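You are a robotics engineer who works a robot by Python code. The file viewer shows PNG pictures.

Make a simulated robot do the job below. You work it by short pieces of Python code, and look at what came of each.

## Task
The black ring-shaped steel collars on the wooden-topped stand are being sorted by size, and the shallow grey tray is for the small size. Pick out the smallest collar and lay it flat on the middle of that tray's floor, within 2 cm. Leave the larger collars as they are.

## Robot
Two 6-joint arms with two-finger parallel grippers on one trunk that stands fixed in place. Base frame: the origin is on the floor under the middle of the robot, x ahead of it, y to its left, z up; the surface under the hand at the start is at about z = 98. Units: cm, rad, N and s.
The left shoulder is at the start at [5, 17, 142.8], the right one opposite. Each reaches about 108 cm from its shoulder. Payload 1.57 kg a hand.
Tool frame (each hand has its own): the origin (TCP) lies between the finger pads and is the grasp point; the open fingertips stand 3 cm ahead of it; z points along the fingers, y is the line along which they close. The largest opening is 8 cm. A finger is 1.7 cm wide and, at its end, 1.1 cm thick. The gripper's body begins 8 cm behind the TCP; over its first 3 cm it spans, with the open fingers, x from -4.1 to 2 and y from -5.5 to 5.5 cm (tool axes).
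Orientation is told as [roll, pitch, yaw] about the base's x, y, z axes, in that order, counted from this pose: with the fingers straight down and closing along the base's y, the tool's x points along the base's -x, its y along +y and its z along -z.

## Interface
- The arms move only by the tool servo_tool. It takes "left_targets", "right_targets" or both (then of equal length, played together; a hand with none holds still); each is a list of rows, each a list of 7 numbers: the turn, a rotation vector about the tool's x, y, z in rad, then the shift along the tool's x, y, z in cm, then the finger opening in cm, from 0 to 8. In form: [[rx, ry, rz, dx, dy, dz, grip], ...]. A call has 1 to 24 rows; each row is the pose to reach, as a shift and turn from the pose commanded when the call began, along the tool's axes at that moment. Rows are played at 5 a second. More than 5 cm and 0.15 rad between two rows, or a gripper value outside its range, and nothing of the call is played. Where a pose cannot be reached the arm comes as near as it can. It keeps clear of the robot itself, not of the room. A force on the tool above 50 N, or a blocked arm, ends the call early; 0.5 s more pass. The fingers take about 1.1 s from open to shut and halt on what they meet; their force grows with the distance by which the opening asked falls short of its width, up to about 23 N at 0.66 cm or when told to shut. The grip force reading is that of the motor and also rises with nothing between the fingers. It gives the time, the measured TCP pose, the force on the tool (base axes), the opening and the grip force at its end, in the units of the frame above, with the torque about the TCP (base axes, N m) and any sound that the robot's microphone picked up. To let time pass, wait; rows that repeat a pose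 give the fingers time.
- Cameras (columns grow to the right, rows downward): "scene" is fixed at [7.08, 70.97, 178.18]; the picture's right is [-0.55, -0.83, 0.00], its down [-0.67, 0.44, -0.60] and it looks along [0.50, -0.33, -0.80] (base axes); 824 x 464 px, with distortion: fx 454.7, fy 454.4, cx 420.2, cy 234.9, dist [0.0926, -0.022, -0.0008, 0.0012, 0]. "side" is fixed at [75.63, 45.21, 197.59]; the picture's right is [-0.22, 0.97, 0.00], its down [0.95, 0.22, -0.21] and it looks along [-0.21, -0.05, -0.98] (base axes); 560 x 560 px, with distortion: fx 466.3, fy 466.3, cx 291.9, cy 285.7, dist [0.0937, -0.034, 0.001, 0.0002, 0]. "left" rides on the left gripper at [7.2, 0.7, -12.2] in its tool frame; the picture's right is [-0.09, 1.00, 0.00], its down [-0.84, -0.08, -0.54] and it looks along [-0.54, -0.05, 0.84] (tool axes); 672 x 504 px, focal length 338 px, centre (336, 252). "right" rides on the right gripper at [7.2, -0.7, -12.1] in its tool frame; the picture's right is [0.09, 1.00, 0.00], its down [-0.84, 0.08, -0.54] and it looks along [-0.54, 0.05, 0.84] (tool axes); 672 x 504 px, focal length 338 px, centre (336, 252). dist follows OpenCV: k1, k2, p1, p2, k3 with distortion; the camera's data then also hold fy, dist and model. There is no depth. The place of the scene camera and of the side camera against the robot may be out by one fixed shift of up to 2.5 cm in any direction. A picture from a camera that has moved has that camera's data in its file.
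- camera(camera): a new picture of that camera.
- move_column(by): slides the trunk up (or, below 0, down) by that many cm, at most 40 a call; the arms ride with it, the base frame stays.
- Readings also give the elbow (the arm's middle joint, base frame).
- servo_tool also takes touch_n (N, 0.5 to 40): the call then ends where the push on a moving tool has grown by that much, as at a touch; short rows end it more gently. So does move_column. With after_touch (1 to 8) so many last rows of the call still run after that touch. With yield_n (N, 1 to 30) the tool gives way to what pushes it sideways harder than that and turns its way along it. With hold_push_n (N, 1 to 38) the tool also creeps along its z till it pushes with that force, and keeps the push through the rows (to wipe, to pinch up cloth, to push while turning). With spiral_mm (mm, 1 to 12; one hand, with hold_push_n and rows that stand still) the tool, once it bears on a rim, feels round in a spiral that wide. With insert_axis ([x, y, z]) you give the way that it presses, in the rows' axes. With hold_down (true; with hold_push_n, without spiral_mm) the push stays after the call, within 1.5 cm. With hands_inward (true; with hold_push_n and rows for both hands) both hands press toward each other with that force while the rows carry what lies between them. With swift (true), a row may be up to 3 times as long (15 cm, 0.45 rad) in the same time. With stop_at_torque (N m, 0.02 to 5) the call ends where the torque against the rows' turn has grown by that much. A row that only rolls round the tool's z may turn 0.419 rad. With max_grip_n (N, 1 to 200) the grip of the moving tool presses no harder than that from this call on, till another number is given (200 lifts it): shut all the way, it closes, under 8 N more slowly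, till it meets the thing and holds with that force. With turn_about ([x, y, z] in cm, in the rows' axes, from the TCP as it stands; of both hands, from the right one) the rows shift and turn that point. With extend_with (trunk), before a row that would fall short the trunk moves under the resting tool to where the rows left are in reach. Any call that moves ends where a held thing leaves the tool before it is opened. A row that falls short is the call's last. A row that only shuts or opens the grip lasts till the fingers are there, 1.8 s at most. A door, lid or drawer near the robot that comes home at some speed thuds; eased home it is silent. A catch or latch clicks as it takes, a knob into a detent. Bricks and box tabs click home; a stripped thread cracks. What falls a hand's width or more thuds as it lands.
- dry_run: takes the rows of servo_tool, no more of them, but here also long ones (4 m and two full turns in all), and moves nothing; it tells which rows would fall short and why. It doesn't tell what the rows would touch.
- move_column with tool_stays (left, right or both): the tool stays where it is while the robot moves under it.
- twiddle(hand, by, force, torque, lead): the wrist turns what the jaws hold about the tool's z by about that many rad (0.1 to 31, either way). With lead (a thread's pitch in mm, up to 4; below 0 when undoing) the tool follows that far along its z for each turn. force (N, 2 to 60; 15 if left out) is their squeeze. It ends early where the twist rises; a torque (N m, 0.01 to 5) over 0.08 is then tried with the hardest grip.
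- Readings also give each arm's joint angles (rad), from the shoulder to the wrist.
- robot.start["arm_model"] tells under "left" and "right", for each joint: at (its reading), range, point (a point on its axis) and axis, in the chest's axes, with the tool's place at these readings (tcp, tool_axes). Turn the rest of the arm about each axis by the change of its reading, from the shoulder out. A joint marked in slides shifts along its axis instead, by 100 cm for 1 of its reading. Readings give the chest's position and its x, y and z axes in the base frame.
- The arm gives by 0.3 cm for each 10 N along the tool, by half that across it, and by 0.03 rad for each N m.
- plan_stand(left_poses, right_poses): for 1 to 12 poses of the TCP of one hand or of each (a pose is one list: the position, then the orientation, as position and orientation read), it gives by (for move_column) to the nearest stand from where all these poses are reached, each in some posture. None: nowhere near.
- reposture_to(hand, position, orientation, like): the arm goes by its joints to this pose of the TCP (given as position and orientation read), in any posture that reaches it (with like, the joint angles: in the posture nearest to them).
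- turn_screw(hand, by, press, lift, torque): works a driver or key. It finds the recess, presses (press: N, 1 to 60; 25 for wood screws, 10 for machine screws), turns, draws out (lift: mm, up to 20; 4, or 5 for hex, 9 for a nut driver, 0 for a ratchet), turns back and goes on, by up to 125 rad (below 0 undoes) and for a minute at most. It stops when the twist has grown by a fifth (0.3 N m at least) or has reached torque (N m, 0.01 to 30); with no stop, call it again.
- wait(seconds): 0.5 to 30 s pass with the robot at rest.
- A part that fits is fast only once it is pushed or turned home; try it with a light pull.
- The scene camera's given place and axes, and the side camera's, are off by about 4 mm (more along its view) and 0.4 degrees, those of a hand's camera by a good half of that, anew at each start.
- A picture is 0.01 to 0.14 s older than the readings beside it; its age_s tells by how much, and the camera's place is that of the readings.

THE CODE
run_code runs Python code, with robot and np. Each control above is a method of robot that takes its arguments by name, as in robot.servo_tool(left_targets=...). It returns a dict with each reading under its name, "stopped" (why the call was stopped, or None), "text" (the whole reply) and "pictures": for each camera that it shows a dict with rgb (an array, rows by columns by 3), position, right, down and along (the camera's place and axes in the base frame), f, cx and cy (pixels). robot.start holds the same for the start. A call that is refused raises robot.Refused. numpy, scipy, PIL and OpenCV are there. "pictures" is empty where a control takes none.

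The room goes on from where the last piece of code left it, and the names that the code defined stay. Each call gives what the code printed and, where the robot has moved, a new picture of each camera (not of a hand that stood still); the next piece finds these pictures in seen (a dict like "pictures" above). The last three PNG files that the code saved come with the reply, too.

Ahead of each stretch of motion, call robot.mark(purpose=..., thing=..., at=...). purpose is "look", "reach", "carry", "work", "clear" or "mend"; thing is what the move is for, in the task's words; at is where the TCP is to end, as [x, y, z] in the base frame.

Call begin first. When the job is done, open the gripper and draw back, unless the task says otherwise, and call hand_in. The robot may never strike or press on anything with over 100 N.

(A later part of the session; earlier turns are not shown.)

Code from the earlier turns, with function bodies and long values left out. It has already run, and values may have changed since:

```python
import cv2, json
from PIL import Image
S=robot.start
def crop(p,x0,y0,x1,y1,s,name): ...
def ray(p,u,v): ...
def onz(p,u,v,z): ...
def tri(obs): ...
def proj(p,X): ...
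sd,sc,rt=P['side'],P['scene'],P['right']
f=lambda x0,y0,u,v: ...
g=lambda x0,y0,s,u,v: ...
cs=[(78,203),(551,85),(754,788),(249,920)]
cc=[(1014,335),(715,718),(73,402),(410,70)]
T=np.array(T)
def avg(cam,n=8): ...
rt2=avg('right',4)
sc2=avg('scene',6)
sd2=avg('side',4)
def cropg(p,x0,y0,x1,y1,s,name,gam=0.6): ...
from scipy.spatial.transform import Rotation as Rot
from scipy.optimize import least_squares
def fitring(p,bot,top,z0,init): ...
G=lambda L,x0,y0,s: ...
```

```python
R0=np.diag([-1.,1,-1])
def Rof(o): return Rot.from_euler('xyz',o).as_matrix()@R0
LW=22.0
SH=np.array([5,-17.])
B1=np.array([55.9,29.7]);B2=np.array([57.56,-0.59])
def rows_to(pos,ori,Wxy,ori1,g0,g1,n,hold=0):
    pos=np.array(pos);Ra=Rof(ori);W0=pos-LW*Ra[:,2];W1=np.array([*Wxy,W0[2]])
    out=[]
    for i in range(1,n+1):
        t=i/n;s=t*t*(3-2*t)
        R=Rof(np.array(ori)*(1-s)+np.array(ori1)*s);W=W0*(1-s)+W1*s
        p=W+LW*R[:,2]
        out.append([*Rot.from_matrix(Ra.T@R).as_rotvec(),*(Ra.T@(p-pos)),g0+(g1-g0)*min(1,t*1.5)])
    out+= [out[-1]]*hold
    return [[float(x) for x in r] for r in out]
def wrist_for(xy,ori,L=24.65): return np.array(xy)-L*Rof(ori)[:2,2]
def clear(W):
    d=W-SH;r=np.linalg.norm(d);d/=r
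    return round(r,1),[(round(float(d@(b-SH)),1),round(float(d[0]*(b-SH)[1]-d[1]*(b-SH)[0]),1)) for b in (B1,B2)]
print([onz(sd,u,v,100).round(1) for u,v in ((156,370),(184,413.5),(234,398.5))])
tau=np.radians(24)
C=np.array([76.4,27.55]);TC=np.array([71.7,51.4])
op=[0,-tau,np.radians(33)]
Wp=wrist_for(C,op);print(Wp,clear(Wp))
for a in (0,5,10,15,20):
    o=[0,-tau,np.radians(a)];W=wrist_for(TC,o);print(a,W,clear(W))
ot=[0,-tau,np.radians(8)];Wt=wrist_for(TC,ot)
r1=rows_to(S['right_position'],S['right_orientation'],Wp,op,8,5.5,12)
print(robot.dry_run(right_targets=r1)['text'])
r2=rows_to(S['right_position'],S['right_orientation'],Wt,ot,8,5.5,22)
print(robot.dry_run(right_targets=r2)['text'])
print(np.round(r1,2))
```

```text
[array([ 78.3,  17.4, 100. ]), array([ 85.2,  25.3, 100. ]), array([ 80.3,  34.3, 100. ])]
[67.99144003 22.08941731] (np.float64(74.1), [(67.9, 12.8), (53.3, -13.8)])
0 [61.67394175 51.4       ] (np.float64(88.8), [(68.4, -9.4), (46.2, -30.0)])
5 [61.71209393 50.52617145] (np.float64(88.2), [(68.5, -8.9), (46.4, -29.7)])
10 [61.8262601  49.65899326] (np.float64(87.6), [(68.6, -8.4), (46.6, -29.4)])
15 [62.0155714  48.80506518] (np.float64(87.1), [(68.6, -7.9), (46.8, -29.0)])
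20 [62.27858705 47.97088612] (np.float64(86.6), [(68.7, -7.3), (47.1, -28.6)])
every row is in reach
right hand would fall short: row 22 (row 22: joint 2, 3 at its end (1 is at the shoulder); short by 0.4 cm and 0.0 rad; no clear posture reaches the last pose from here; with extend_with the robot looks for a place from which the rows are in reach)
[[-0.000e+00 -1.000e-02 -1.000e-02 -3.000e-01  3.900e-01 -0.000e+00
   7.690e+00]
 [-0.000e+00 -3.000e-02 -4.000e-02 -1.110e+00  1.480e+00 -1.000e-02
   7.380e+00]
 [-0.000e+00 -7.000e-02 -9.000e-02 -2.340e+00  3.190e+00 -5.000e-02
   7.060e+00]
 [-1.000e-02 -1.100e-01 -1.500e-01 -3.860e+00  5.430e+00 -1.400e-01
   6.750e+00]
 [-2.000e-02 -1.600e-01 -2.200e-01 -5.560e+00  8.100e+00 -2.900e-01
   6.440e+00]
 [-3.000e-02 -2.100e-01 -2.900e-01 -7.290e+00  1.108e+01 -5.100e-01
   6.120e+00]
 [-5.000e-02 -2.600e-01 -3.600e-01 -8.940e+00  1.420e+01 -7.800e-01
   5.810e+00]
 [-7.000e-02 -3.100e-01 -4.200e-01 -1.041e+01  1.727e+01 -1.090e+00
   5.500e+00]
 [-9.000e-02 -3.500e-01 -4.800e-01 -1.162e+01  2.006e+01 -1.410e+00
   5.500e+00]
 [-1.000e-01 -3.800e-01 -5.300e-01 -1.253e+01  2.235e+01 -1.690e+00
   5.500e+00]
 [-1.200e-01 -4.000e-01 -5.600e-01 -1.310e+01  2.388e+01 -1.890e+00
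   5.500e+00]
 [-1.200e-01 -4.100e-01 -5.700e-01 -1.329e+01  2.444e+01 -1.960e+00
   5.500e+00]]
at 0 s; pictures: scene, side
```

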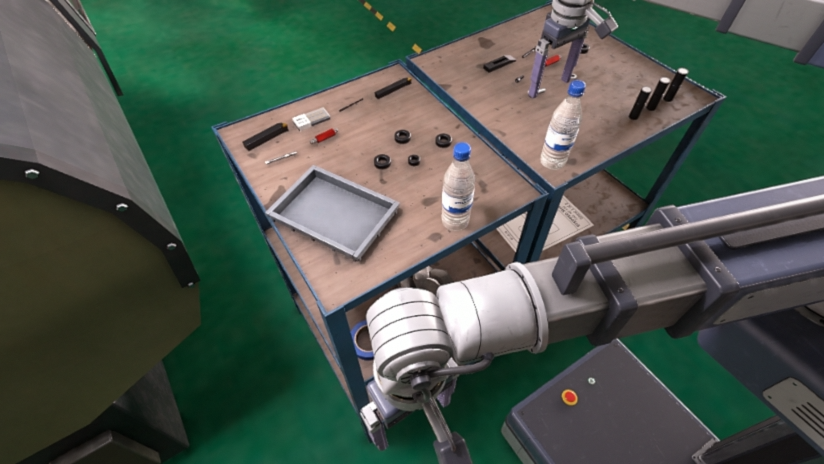

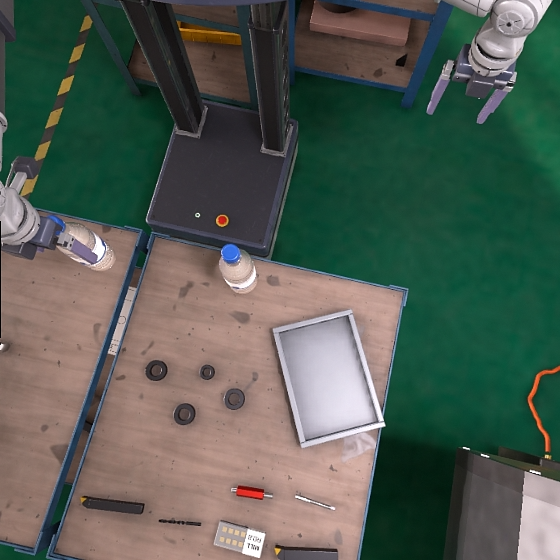

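```python
tau=np.radians(26)
op=[0,-tau,np.radians(30)];Wp=wrist_for(C,op);print(Wp,clear(Wp))
ot=[0,-tau,np.radians(14)];Wt=wrist_for(TC,ot);print(Wt,clear(Wt))
r1=rows_to(S['right_position'],S['right_orientation'],Wp,op,8,5.5,12)
a=robot.dry_run(right_targets=r1)['text']
b=robot.dry_run(right_targets=rows_to(S['right_position'],S['right_orientation'],Wt,ot,8,5.5,22))['text']
print(a,b)
def show(r): print({k:v for k,v in r.items() if k not in('pictures','text')})
if a==b=='every row is in reach':
    at=np.array([*C,99.4])-2.65*Rof(op)[:,2]
    robot.mark(purpose='reach',thing='smallest collar',at=[float(x) for x in at.round(1)])
    r=robot.servo_tool(right_targets=r1);show(r)
```

```text
[67.04186046 22.14707562] (np.float64(73.4), [(68.0, 12.3), (53.2, -14.2)])
[61.21513112 48.78582858] (np.float64(86.5), [(68.6, -8.4), (46.6, -29.3)])
every row is in reach every row is in reach
{'stopped': None, 't': 3.1, 'left_position': [20.85, 63.63, 120.81], 'left_orientation': [-0.001, 0.001, 0.001], 'left_force': [-0.4, -0.2, 0.5], 'left_wrist_torque': [0.02, 0.01, -0.01], 'left_gripper_width': 8.01, 'left_grasp_force': 0.1, 'left_joint angles': [1.243, 0.0, 0.054, 0.037, 0.0, -1.571, -1.243], 'left_elbow': [17.34, 54.01, 142.68], 'right_position': [75.24, 27.04, 122.94], 'right_orientation': [-0.005, -0.454, 0.528], 'right_force': [0.1, -0.2, -0.1], 'right_wrist_torque': [0.0, 0.03, -0.01], 'right_gripper_width': 5.47, 'right_grasp_force': 0.0, 'right_joint angles': [-0.564, 0.0, 0.154, 0.178, -0.021, -1.117, 0.042], 'right_elbow': [58.49, 16.72, 142.65], "right joints allow a turn about the tool's z of": [2.967, -2.967], 'trunk travel left (down, up)': [-93.3, 3.7], 'chest position': [-0.0, 0.19, 142.72], 'chest axes': [[1.0, 0.0, 0.0], [0.0, 1.0, -0.0012], [0.0, 0.0012, 1.0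]]}
at 3 s; pictures: scene, right, side
```

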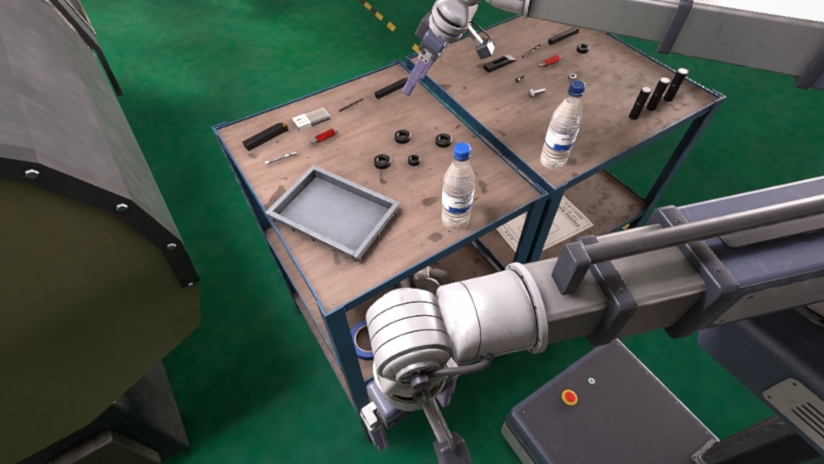

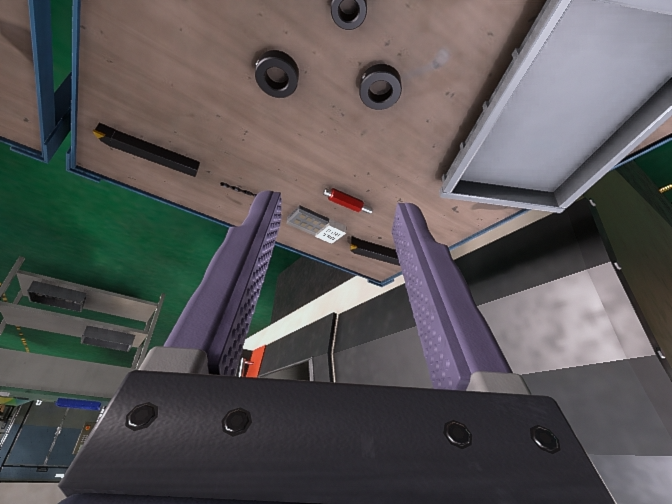

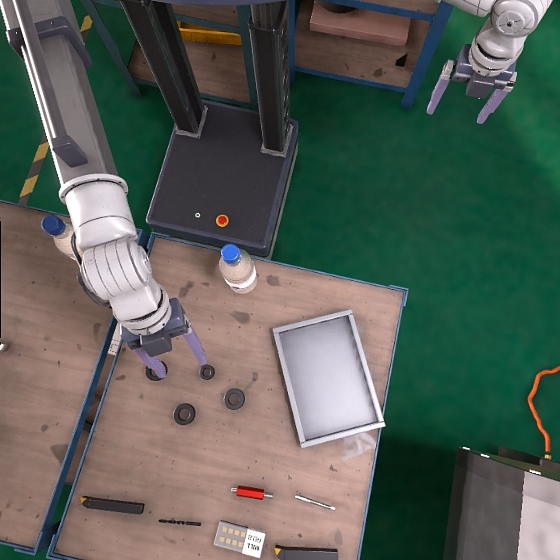

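```python
h1=seen['right'];sc3=seen['scene'];sd3=seen['side'];st1=r
crop(h1,310,0,460,120,8,'a.png')
a=Image.fromarray(sc3['rgb'][38:60,572:596]).resize((720,660),Image.BICUBIC)
b=Image.fromarray(sc3['rgb'][149:171,402:426]).resize((720,660),Image.BICUBIC)
im=Image.new('RGB',(1440,660));im.paste(a,(0,0));im.paste(b,(720,0));im.save('b.png')
for X in ([88,-40.2,99.5],[76.4,27.5,99.5]):
    th=np.linspace(0,6.283,100);q=proj(sc3,np.array(X)+1.4*np.stack([np.cos(th),np.sin(th),0*th],1));print(np.ptp(q,axis=0)*30)
crop(h1,230,170,450,260,6,'c.png')
```

```text
[289.57809823 158.75638441]
[341.58068877 240.75096767]
at 3 s; pictures: a.png, b.png, c.png
```

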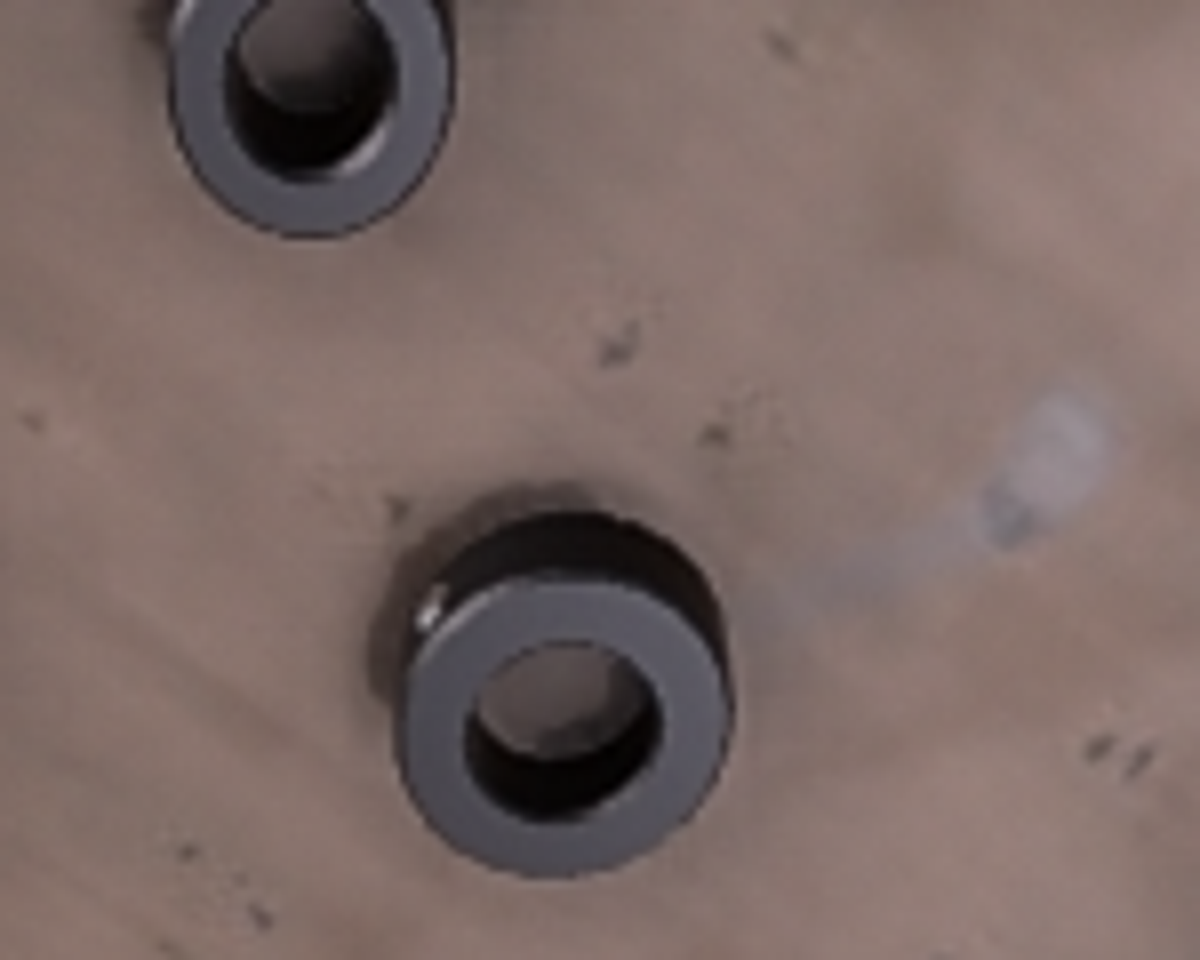

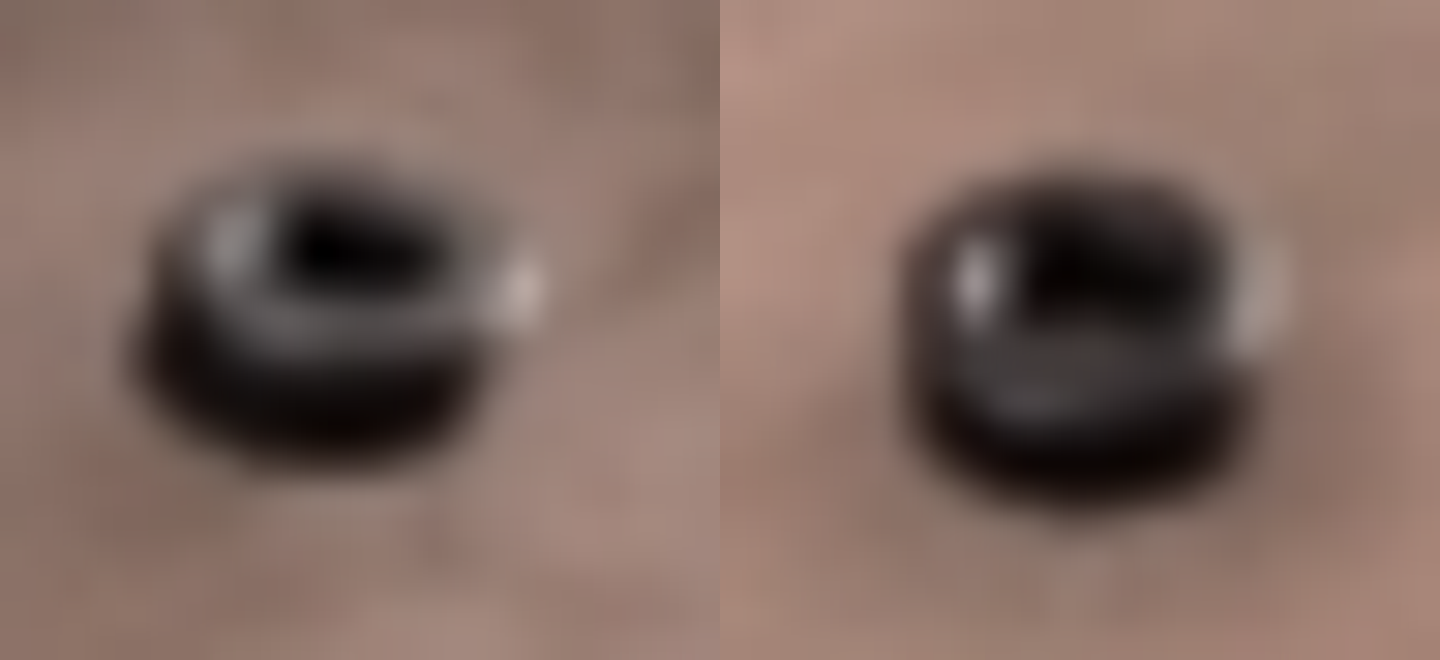

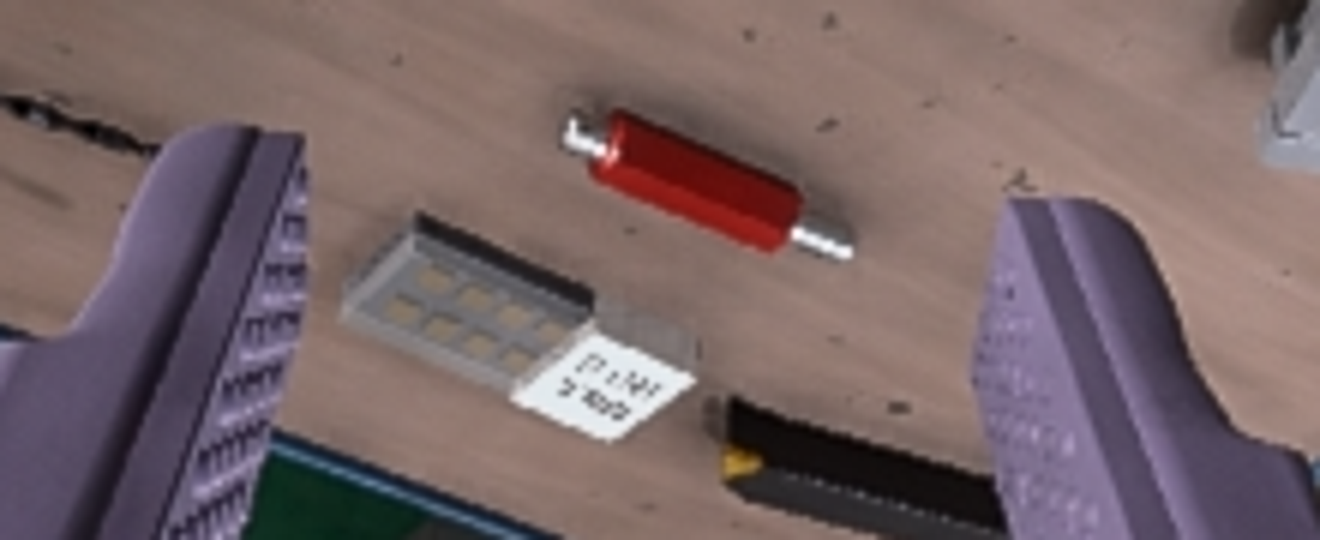

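```python
A=lambda u,v:(h1,*g(310,0,8,u,v)); Bq=lambda u,v:(rt,*g(480,230,8,u,v))
print('small',tri([A(312,92),Bq(426,320)]))
print('big',tri([A(563,730),Bq(735,548)]))
for a,b in (((618,350),(657,322)),((715,434),(756,331)),((397,509),(525,464)),((1100,748),(1095,538)),((780,46),(712,147)),((260,915),(497,720)),((1008,527),(1005,282))):
    print(tri([A(*a),Bq(*b)]))
def tool2base(st,q): return np.array(st['right_position'])+np.atleast_2d(q)@Rof(st['right_orientation']).T
w=st1['right_gripper_width']/2
pts=tool2base(st1,[[.85,-w,3],[-.85,-w,3],[.85,w,3],[-.85,w,3]])
print((proj(h1,pts)-[230,170]+.5)*6)
print(pts, tool2base(st1,[0,0,2.65]))
print('cap2',tri([(rt,254,125),(sd3,51,225)]))
```

```text
small (array([76.54, 27.83, 99.61]), [0.01, 0.01])
big (array([80.29, 34.45, 99.77]), [0.04, 0.04])
(array([77.1 , 32.54, 98.25]), [0.04, 0.04])
(array([77.07, 34.04, 98.39]), [0.01, 0.01])
(array([79.99, 31.6 , 98.35]), [0.03, 0.03])
(array([ 76.29,  37.12, 103.02]), [1.19, 1.19])
(array([73.82, 31.81, 98.35]), [0.05, 0.05])
(array([85.57, 33.56, 98.31]), [0.03, 0.03])
(array([75.92, 37.73, 98.14]), [0.04, 0.04])
[[313.54333371 101.71513541]
 [312.83542792 291.29294007]
 [989.64796401 159.66332308]
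 [953.23829926 343.34598106]]
[[ 77.09690726  24.93950344 119.88344399]
 [ 78.41663739  25.70921434 120.62900251]
 [ 74.35148015  29.67056314 119.85886465]
 [ 75.67121029  30.44027404 120.60442316]] [[ 76.25058525  27.61406838 120.55847466]]
cap2 (array([ 57.97,  -0.97, 120.12]), [0.13, 0.13])
at 3 s; pictures: none, as the robot has not moved
```

```python
crop(rt,230,170,450,260,6,'a.png')
pts0=tool2base(S,[[.85,-4,3],[-.85,-4,3],[.85,4,3],[-.85,4,3]])
print((proj(rt,pts0)-[230,170]+.5)*6)
crop(sd3,120,290,230,390,10,'b.png')
print((proj(sd3,pts)-[120,290]+.5)*10)
crop(sc3,385,20,465,110,10,'c.png')
print((proj(sc3,pts)-[385,20]+.5)*10)
Rr=Rof(st1['right_orientation']);print((h1['position']-st1['right_position'])@Rr,(rt['position']-S['right_position'])@Rof(S['right_orientation']))
```

```text
[[ 147.32064761  108.39869759]
 [ 155.2169963   297.30168572]
 [1130.92857406  193.05767309]
 [1087.11036077  373.26915902]]
[[489.85454558 790.32539991]
 [500.62552696 881.12300648]
 [818.28489917 687.2319362 ]
 [833.63780056 775.80095566]]
[[348.80148333 660.08686598]
 [283.8433984  609.33082814]
 [229.86523414 807.0071605 ]
 [162.67769798 755.11923192]]
[  7.2028029   -0.67214289 -12.31334862] [  7.39230631  -0.64460397 -12.30134924]
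at 3 s; pictures: a.png, b.png, c.png
```

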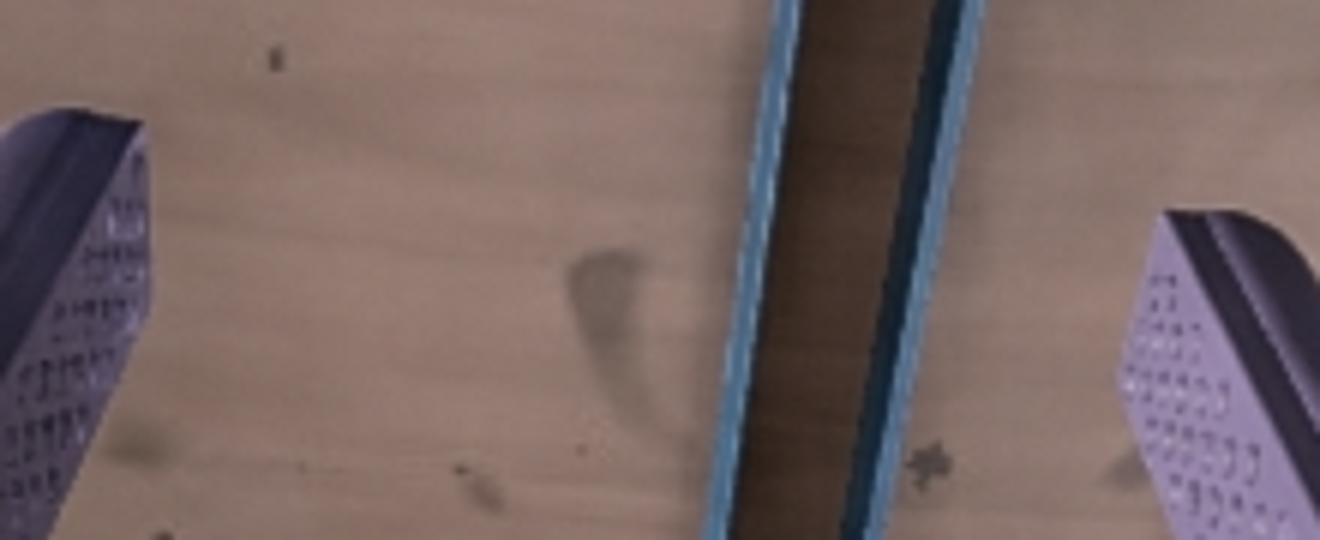

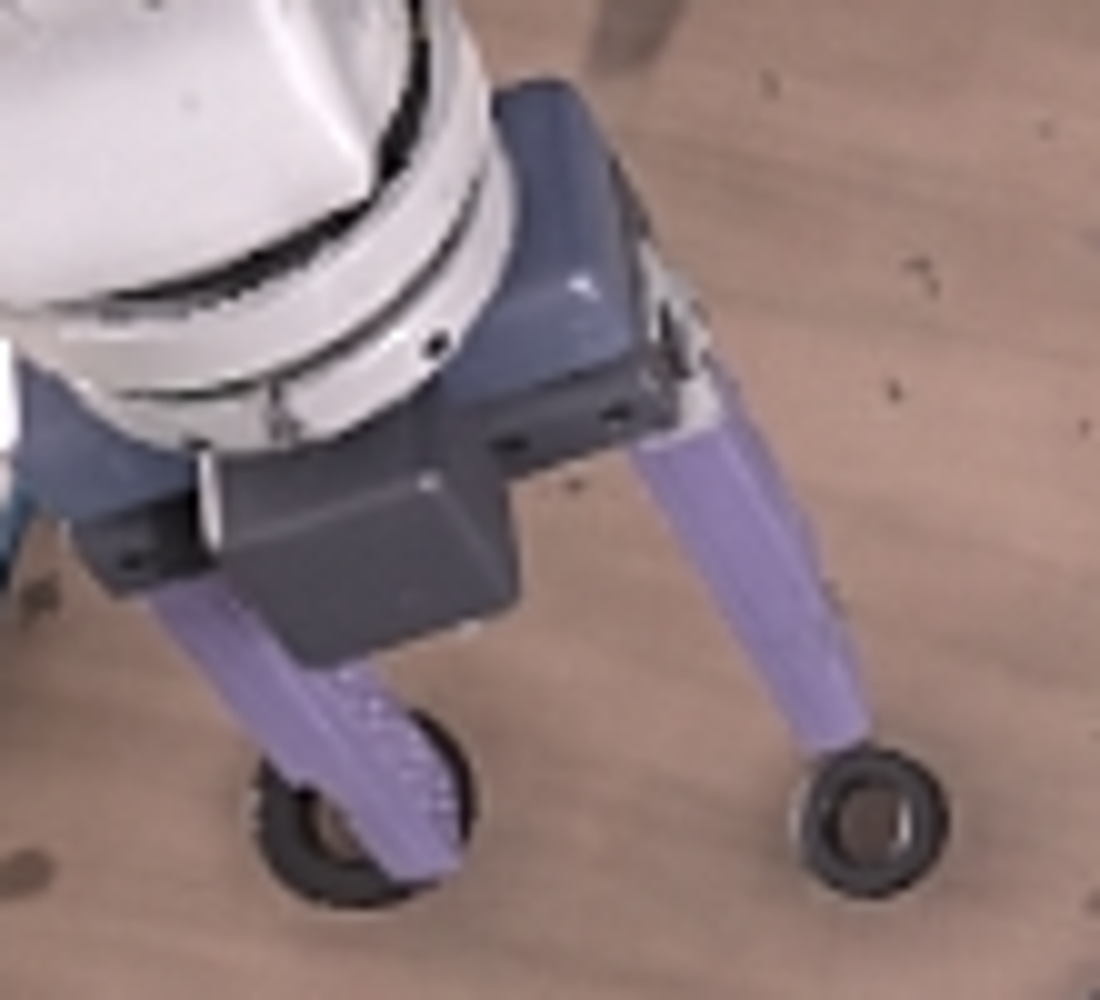

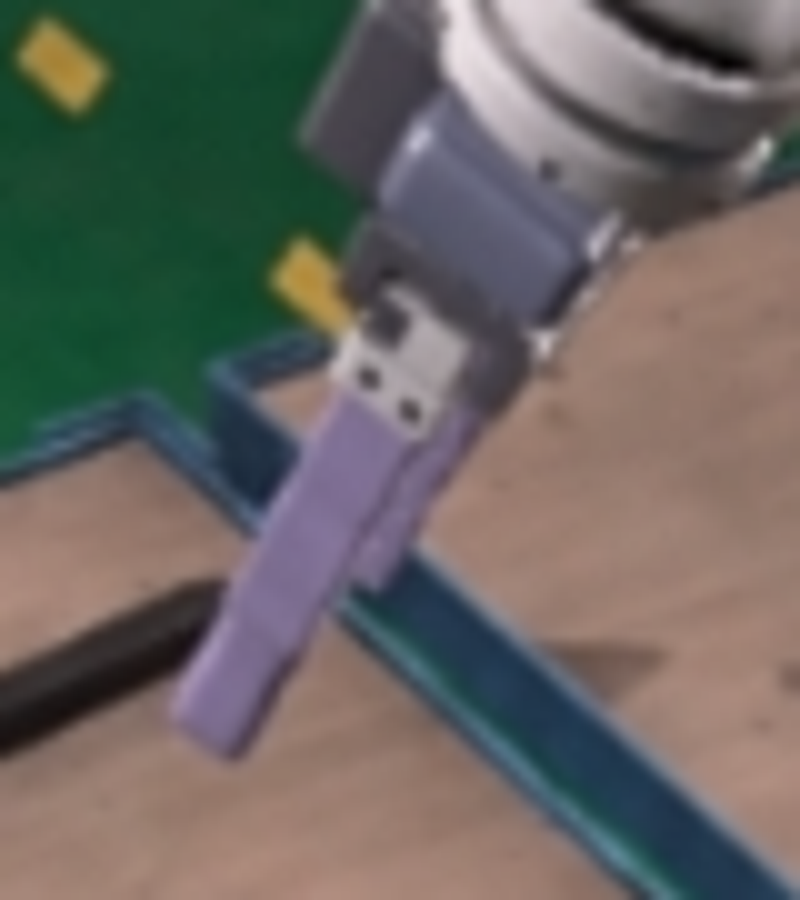

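```python
r=robot.move_column(by=-18.5);show(r);st2=r
```

```text
{'stopped': None, 't': 5.7, 'left_position': [20.7, 63.48, 102.13], 'left_orientation': [-0.001, 0.001, 0.001], 'left_force': [0.1, 0.8, 0.0], 'left_wrist_torque': [-0.01, 0.0, 0.01], 'left_gripper_width': 8.01, 'left_grasp_force': 0.1, 'left_joint angles': [1.243, 0.0, 0.054, 0.037, 0.0, -1.571, -1.243], 'left_elbow': [17.6, 54.09, 124.3], 'right_position': [75.31, 27.01, 104.41], 'right_orientation': [0.0, -0.457, 0.525], 'right_force': [-0.2, -0.4, -0.6], 'right_wrist_torque': [-0.01, -0.05, 0.0], 'right_gripper_width': 5.47, 'right_grasp_force': 0.0, 'right_joint angles': [-0.562, 0.0, 0.154, 0.178, -0.017, -1.115, 0.04], 'right_elbow': [58.49, 16.69, 124.2], 'trunk travel left (down, up)': [-74.8, 22.2], 'chest position': [-0.05, 0.11, 124.12], 'chest axes': [[1.0, 0.0, 0.0], [0.0, 1.0, -0.0011], [0.0, 0.0011, 1.0]]}
at 6 s; pictures: scene, right, left, side
```

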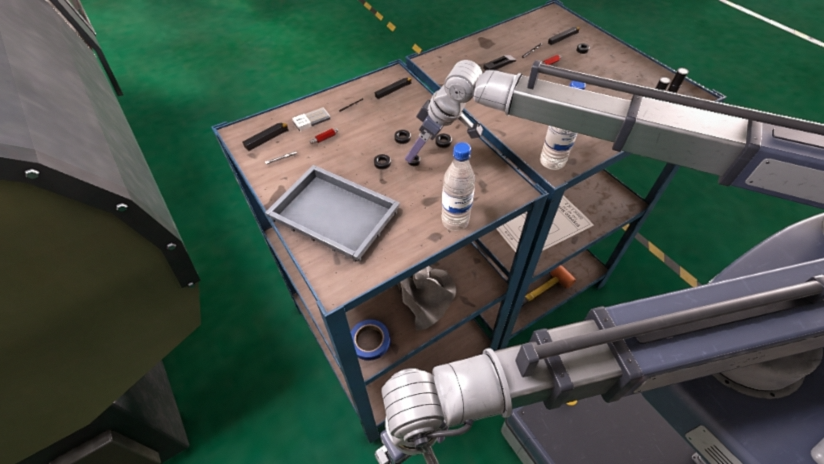

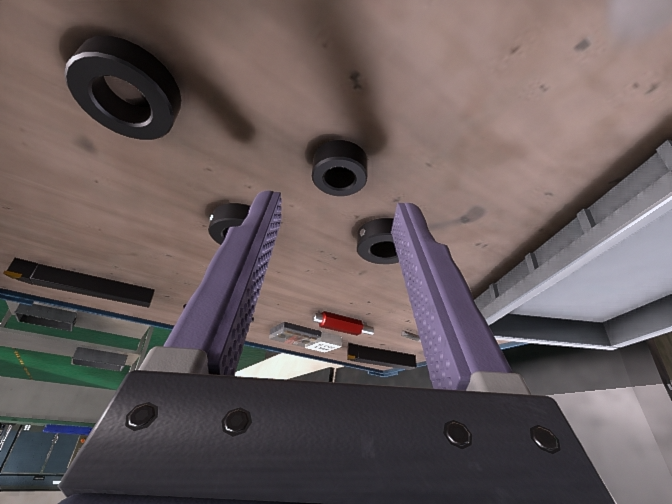

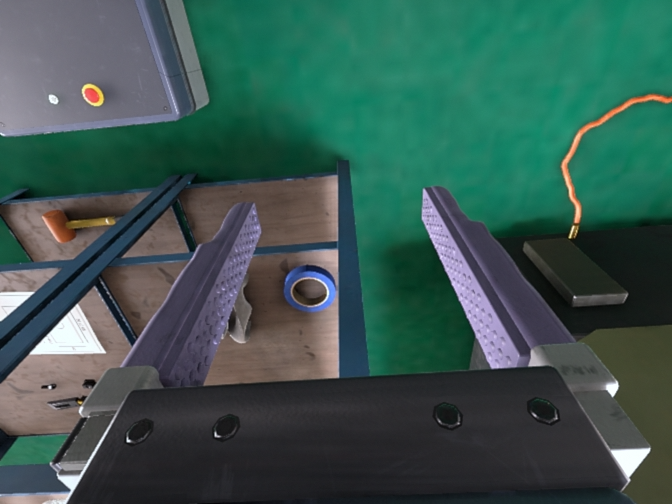

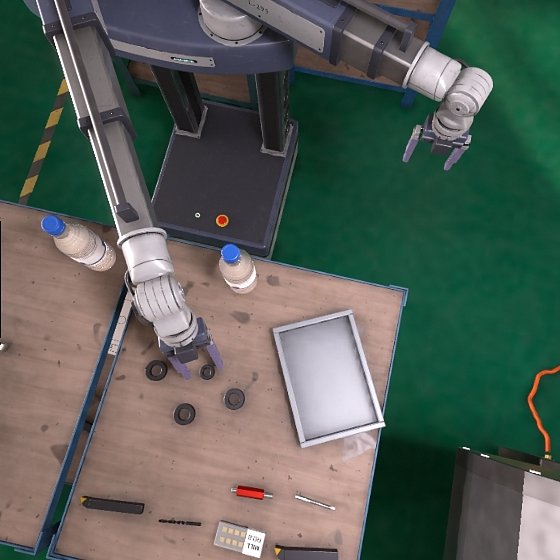

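```python
h2=seen['right']
crop(h2,295,125,385,210,12,'a.png')
print(h2['position'],(h2['position']-st2['right_position'])@Rof(st2['right_orientation']))
th=np.linspace(0,2*np.pi,24,endpoint=False)
im=np.array(Image.open('a.png'))
for z,c in((99.61,(0,255,0)),(98.3,(255,0,0))):
    q=(proj(h2,np.array([76.54,27.83,z])+1.42*np.stack([np.cos(th),np.sin(th),0*th],1))-[295,125]+.5)*12
    for u,v in q: cv2.circle(im,(int(u),int(v)),3,c,-1)
Image.fromarray(im).save('a.png')
```

```text
[ 65.31  20.41 112.1 ] [  7.34051226  -0.69900797 -12.17884919]
at 6 s; pictures: a.png
```

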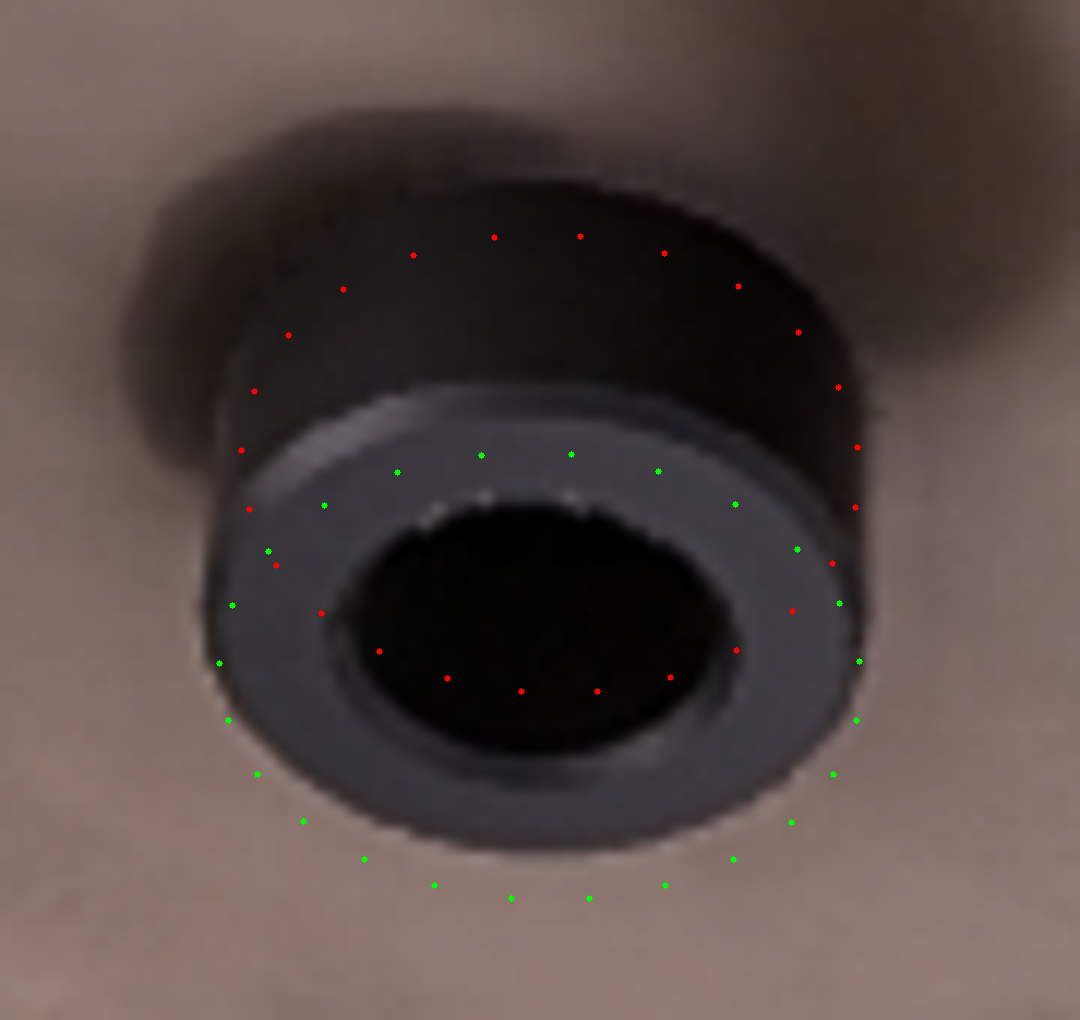

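```python
Cc=(h2,*g(295,125,12,534,630))
print(tri([A(312,92),Bq(426,320),Cc]),tri([A(312,92),Cc]),tri([Bq(426,320),Cc]))
h1b=dict(h2);h1b['position']=h2['position']+[0,0,18.5]
print(tri([(h1b,*g(310,0,8,312,92)),Cc]))
bot=G([(530,178),(380,207),(700,212),(800,285),(860,385),(270,295)],295,125,12)
top=G([(205,630),(864,630),(534,855),(534,385),(330,795),(740,800),(330,445),(740,445)],295,125,12)
for z0 in(98.1,98.3,98.5,98.7): print(z0,fitring(h2,bot,top,z0,[76,27,1.4,1.3]))
# fingertip corners in the same camera frame
for (u,v),dep in (((303,133),16.0),((1005,198),16.3)):
    o,rr=ray(h2,*g(230,170,6,u,v));print(o+rr*dep/(rr@h2['along']))
print(tool2base(st2,[[.85,-w,3],[.85,w,3],[0,0,2.65]]))
```

```text
(array([76.63, 27.89, 99.33]), [0.01, 0.13, 0.14]) (array([76.76, 27.96, 99.  ]), [0.02, 0.02]) (array([76.55, 27.82, 99.43]), [0.14, 0.14])
(array([76.59, 27.89, 99.17]), [0.06, 0.06])
98.1 (array([76.47, 27.75,  1.45,  1.28]), np.float64(0.042))
98.3 (array([76.31, 27.64,  1.43,  1.26]), np.float64(0.041))
98.5 (array([76.15, 27.54,  1.41,  1.24]), np.float64(0.04))
98.7 (array([75.99, 27.43,  1.39,  1.23]), np.float64(0.04))
[ 77.0937565   24.85143485 101.48630249]
[ 74.30371094  29.73358697 101.50384205]
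[[ 77.16626482  24.92451982 101.34278981]
 [ 74.42462969  29.65784178 101.34278981]
 [ 76.32185234  27.5960852  102.03194218]]
at 6 s; pictures: none, as the robot has not moved
```

```python
r=robot.move_column(by=-2.95,touch_n=3);show(r);st3=r
```

```text
{'stopped': None, 't': 8.3, 'left_position': [20.84, 63.54, 99.22], 'left_orientation': [-0.001, 0.001, 0.001], 'left_force': [-0.6, -0.1, 0.8], 'left_wrist_torque': [0.01, -0.02, 0.02], 'left_gripper_width': 8.01, 'left_grasp_force': 0.1, 'left_joint angles': [1.243, 0.0, 0.054, 0.037, 0.0, -1.573, -1.243], 'left_elbow': [17.35, 53.66, 121.36], 'right_position': [75.28, 26.95, 101.44], 'right_orientation': [-0.001, -0.454, 0.526], 'right_force': [-0.4, 0.3, 0.3], 'right_wrist_torque': [0.03, 0.0, 0.0], 'right_gripper_width': 5.47, 'right_grasp_force': 0.0, 'right_joint angles': [-0.562, 0.0, 0.154, 0.178, -0.017, -1.117, 0.04], 'right_elbow': [58.22, 16.86, 121.45], 'trunk travel left (down, up)': [-71.9, 25.1], 'chest position': [0.01, 0.07, 121.2], 'chest axes': [[1.0, 0.0, -0.0001], [0.0, 1.0, -0.0012], [0.0001, 0.0012, 1.0]]}
at 8 s; pictures: scene, right, left, side
```

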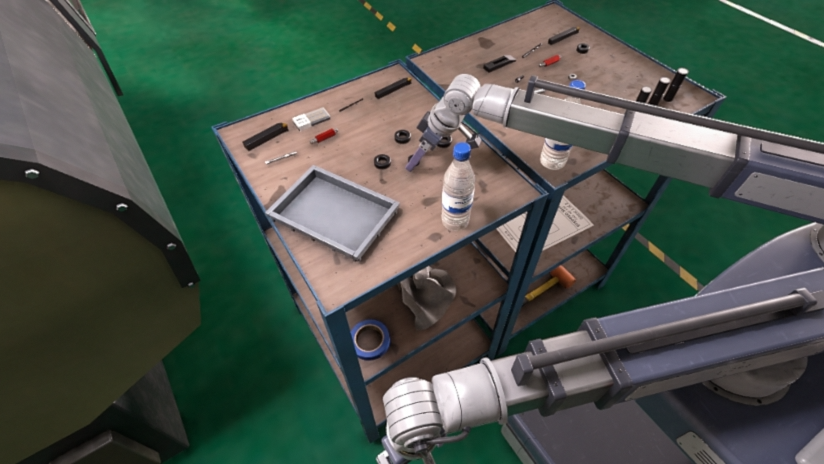

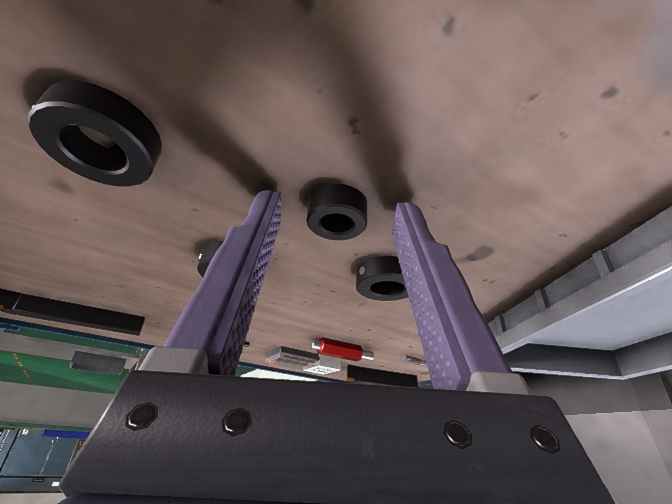

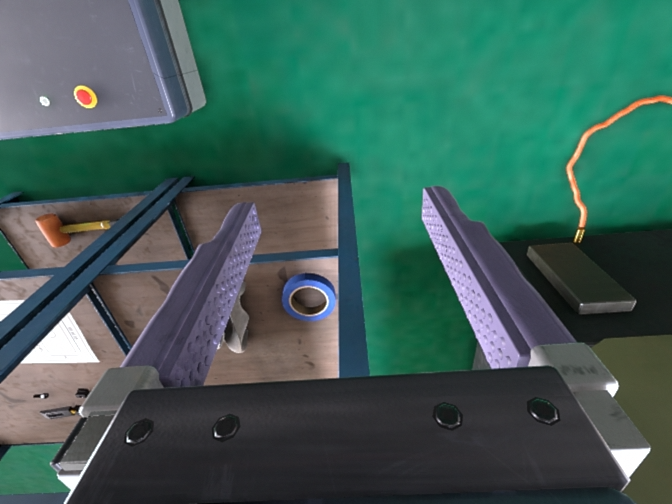

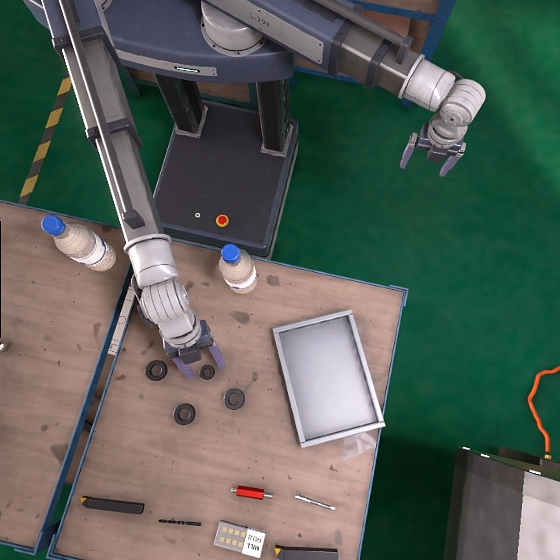

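```python
h3=seen['right'];sd4=seen['side']
crop(h3,235,150,445,270,6,'a.png')
crop(sd4,165,335,245,400,14,'b.png')
crop(seen['scene'],385,130,445,185,16,'c.png')
```

```text
at 8 s; pictures: a.png, b.png, c.png
```

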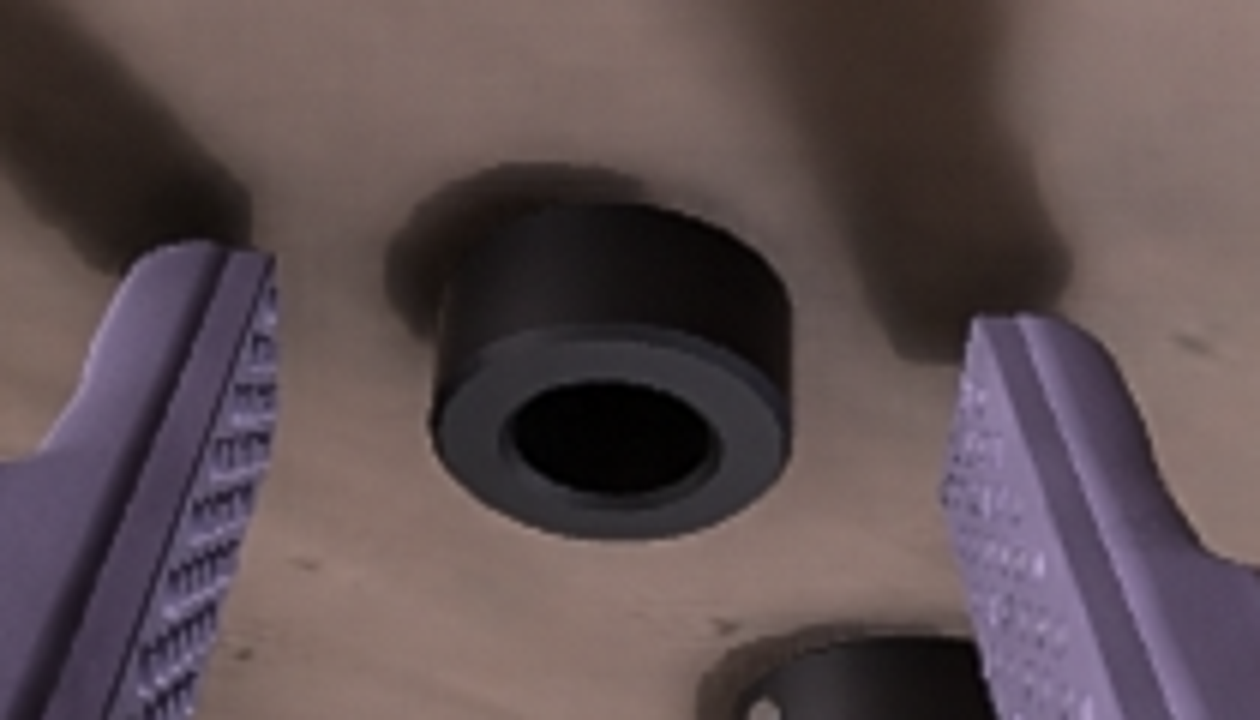

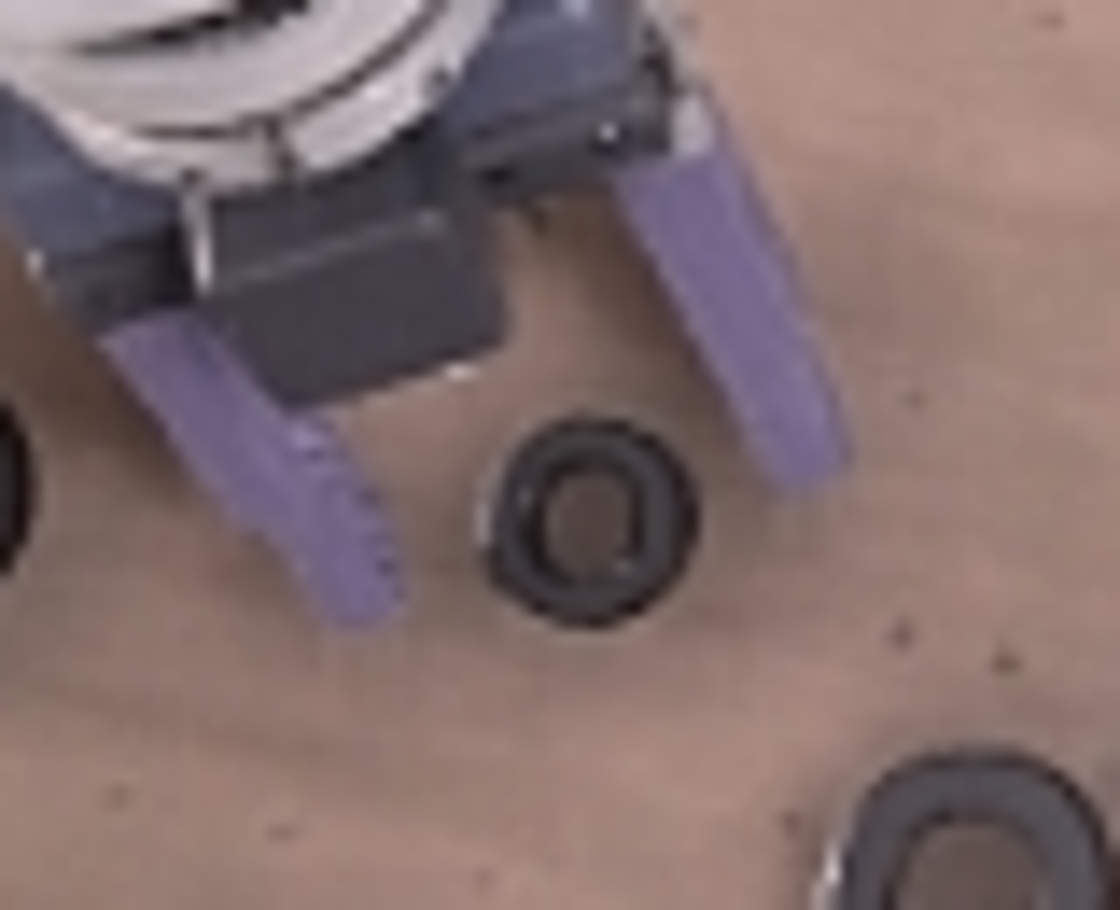

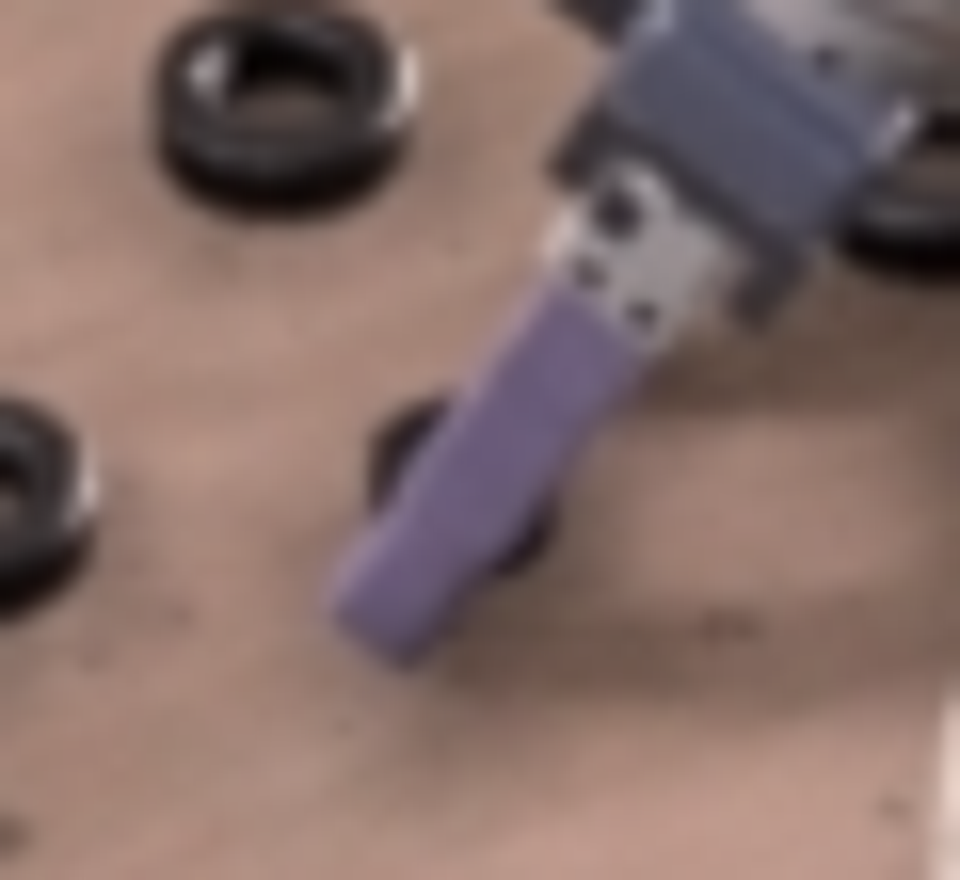

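```python
d=np.array([-np.cos(tau),0,np.sin(tau)])
rows=[[0,0,0,*map(float,d*s),gp] for s,gp in((0.3,5.0),(0.6,4.3),(0.6,3.5),(0.6,0),(0.6,0))]
r=robot.servo_tool(right_targets=rows);show(r);st4=r
```

```text
{'stopped': None, 't': 10.2, 'left_position': [20.84, 63.54, 99.23], 'left_orientation': [-0.001, 0.001, 0.001], 'left_force': [0.9, 1.2, -0.1], 'left_mean force': [0.26, 0.11, -0.04], 'left_wrist_torque': [-0.01, 0.0, 0.03], 'left_gripper_width': 8.01, 'left_grasp_force': 0.1, 'left_joint angles': [1.243, 0.0, 0.054, 0.037, 0.0, -1.573, -1.243], 'left_elbow': [17.62, 54.04, 121.4], 'right_position': [75.88, 27.3, 101.49], 'right_orientation': [-0.004, -0.453, 0.528], 'right_force': [-0.7, 0.6, 0.1], 'right_mean force': [0.03, 0.17, 0.48], 'right_wrist_torque': [-0.02, 0.04, 0.02], 'right_gripper_width': 2.86, 'right_grasp_force': 22.7, 'right_joint angles': [-0.56, 0.0, 0.157, 0.182, -0.019, -1.119, 0.04], 'right_elbow': [59.03, 16.88, 121.3], "right joints allow a turn about the tool's z of": [2.967, -2.967], 'trunk travel left (down, up)': [-71.9, 25.1], 'chest position': [0.01, 0.07, 121.21], 'chest axes': [[1.0, 0.0, 0.0], [0.0, 1.0, -0.0012], [0.0, 0.0012, 1.0]]}
at 10 s; pictures: scene, right, side
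```

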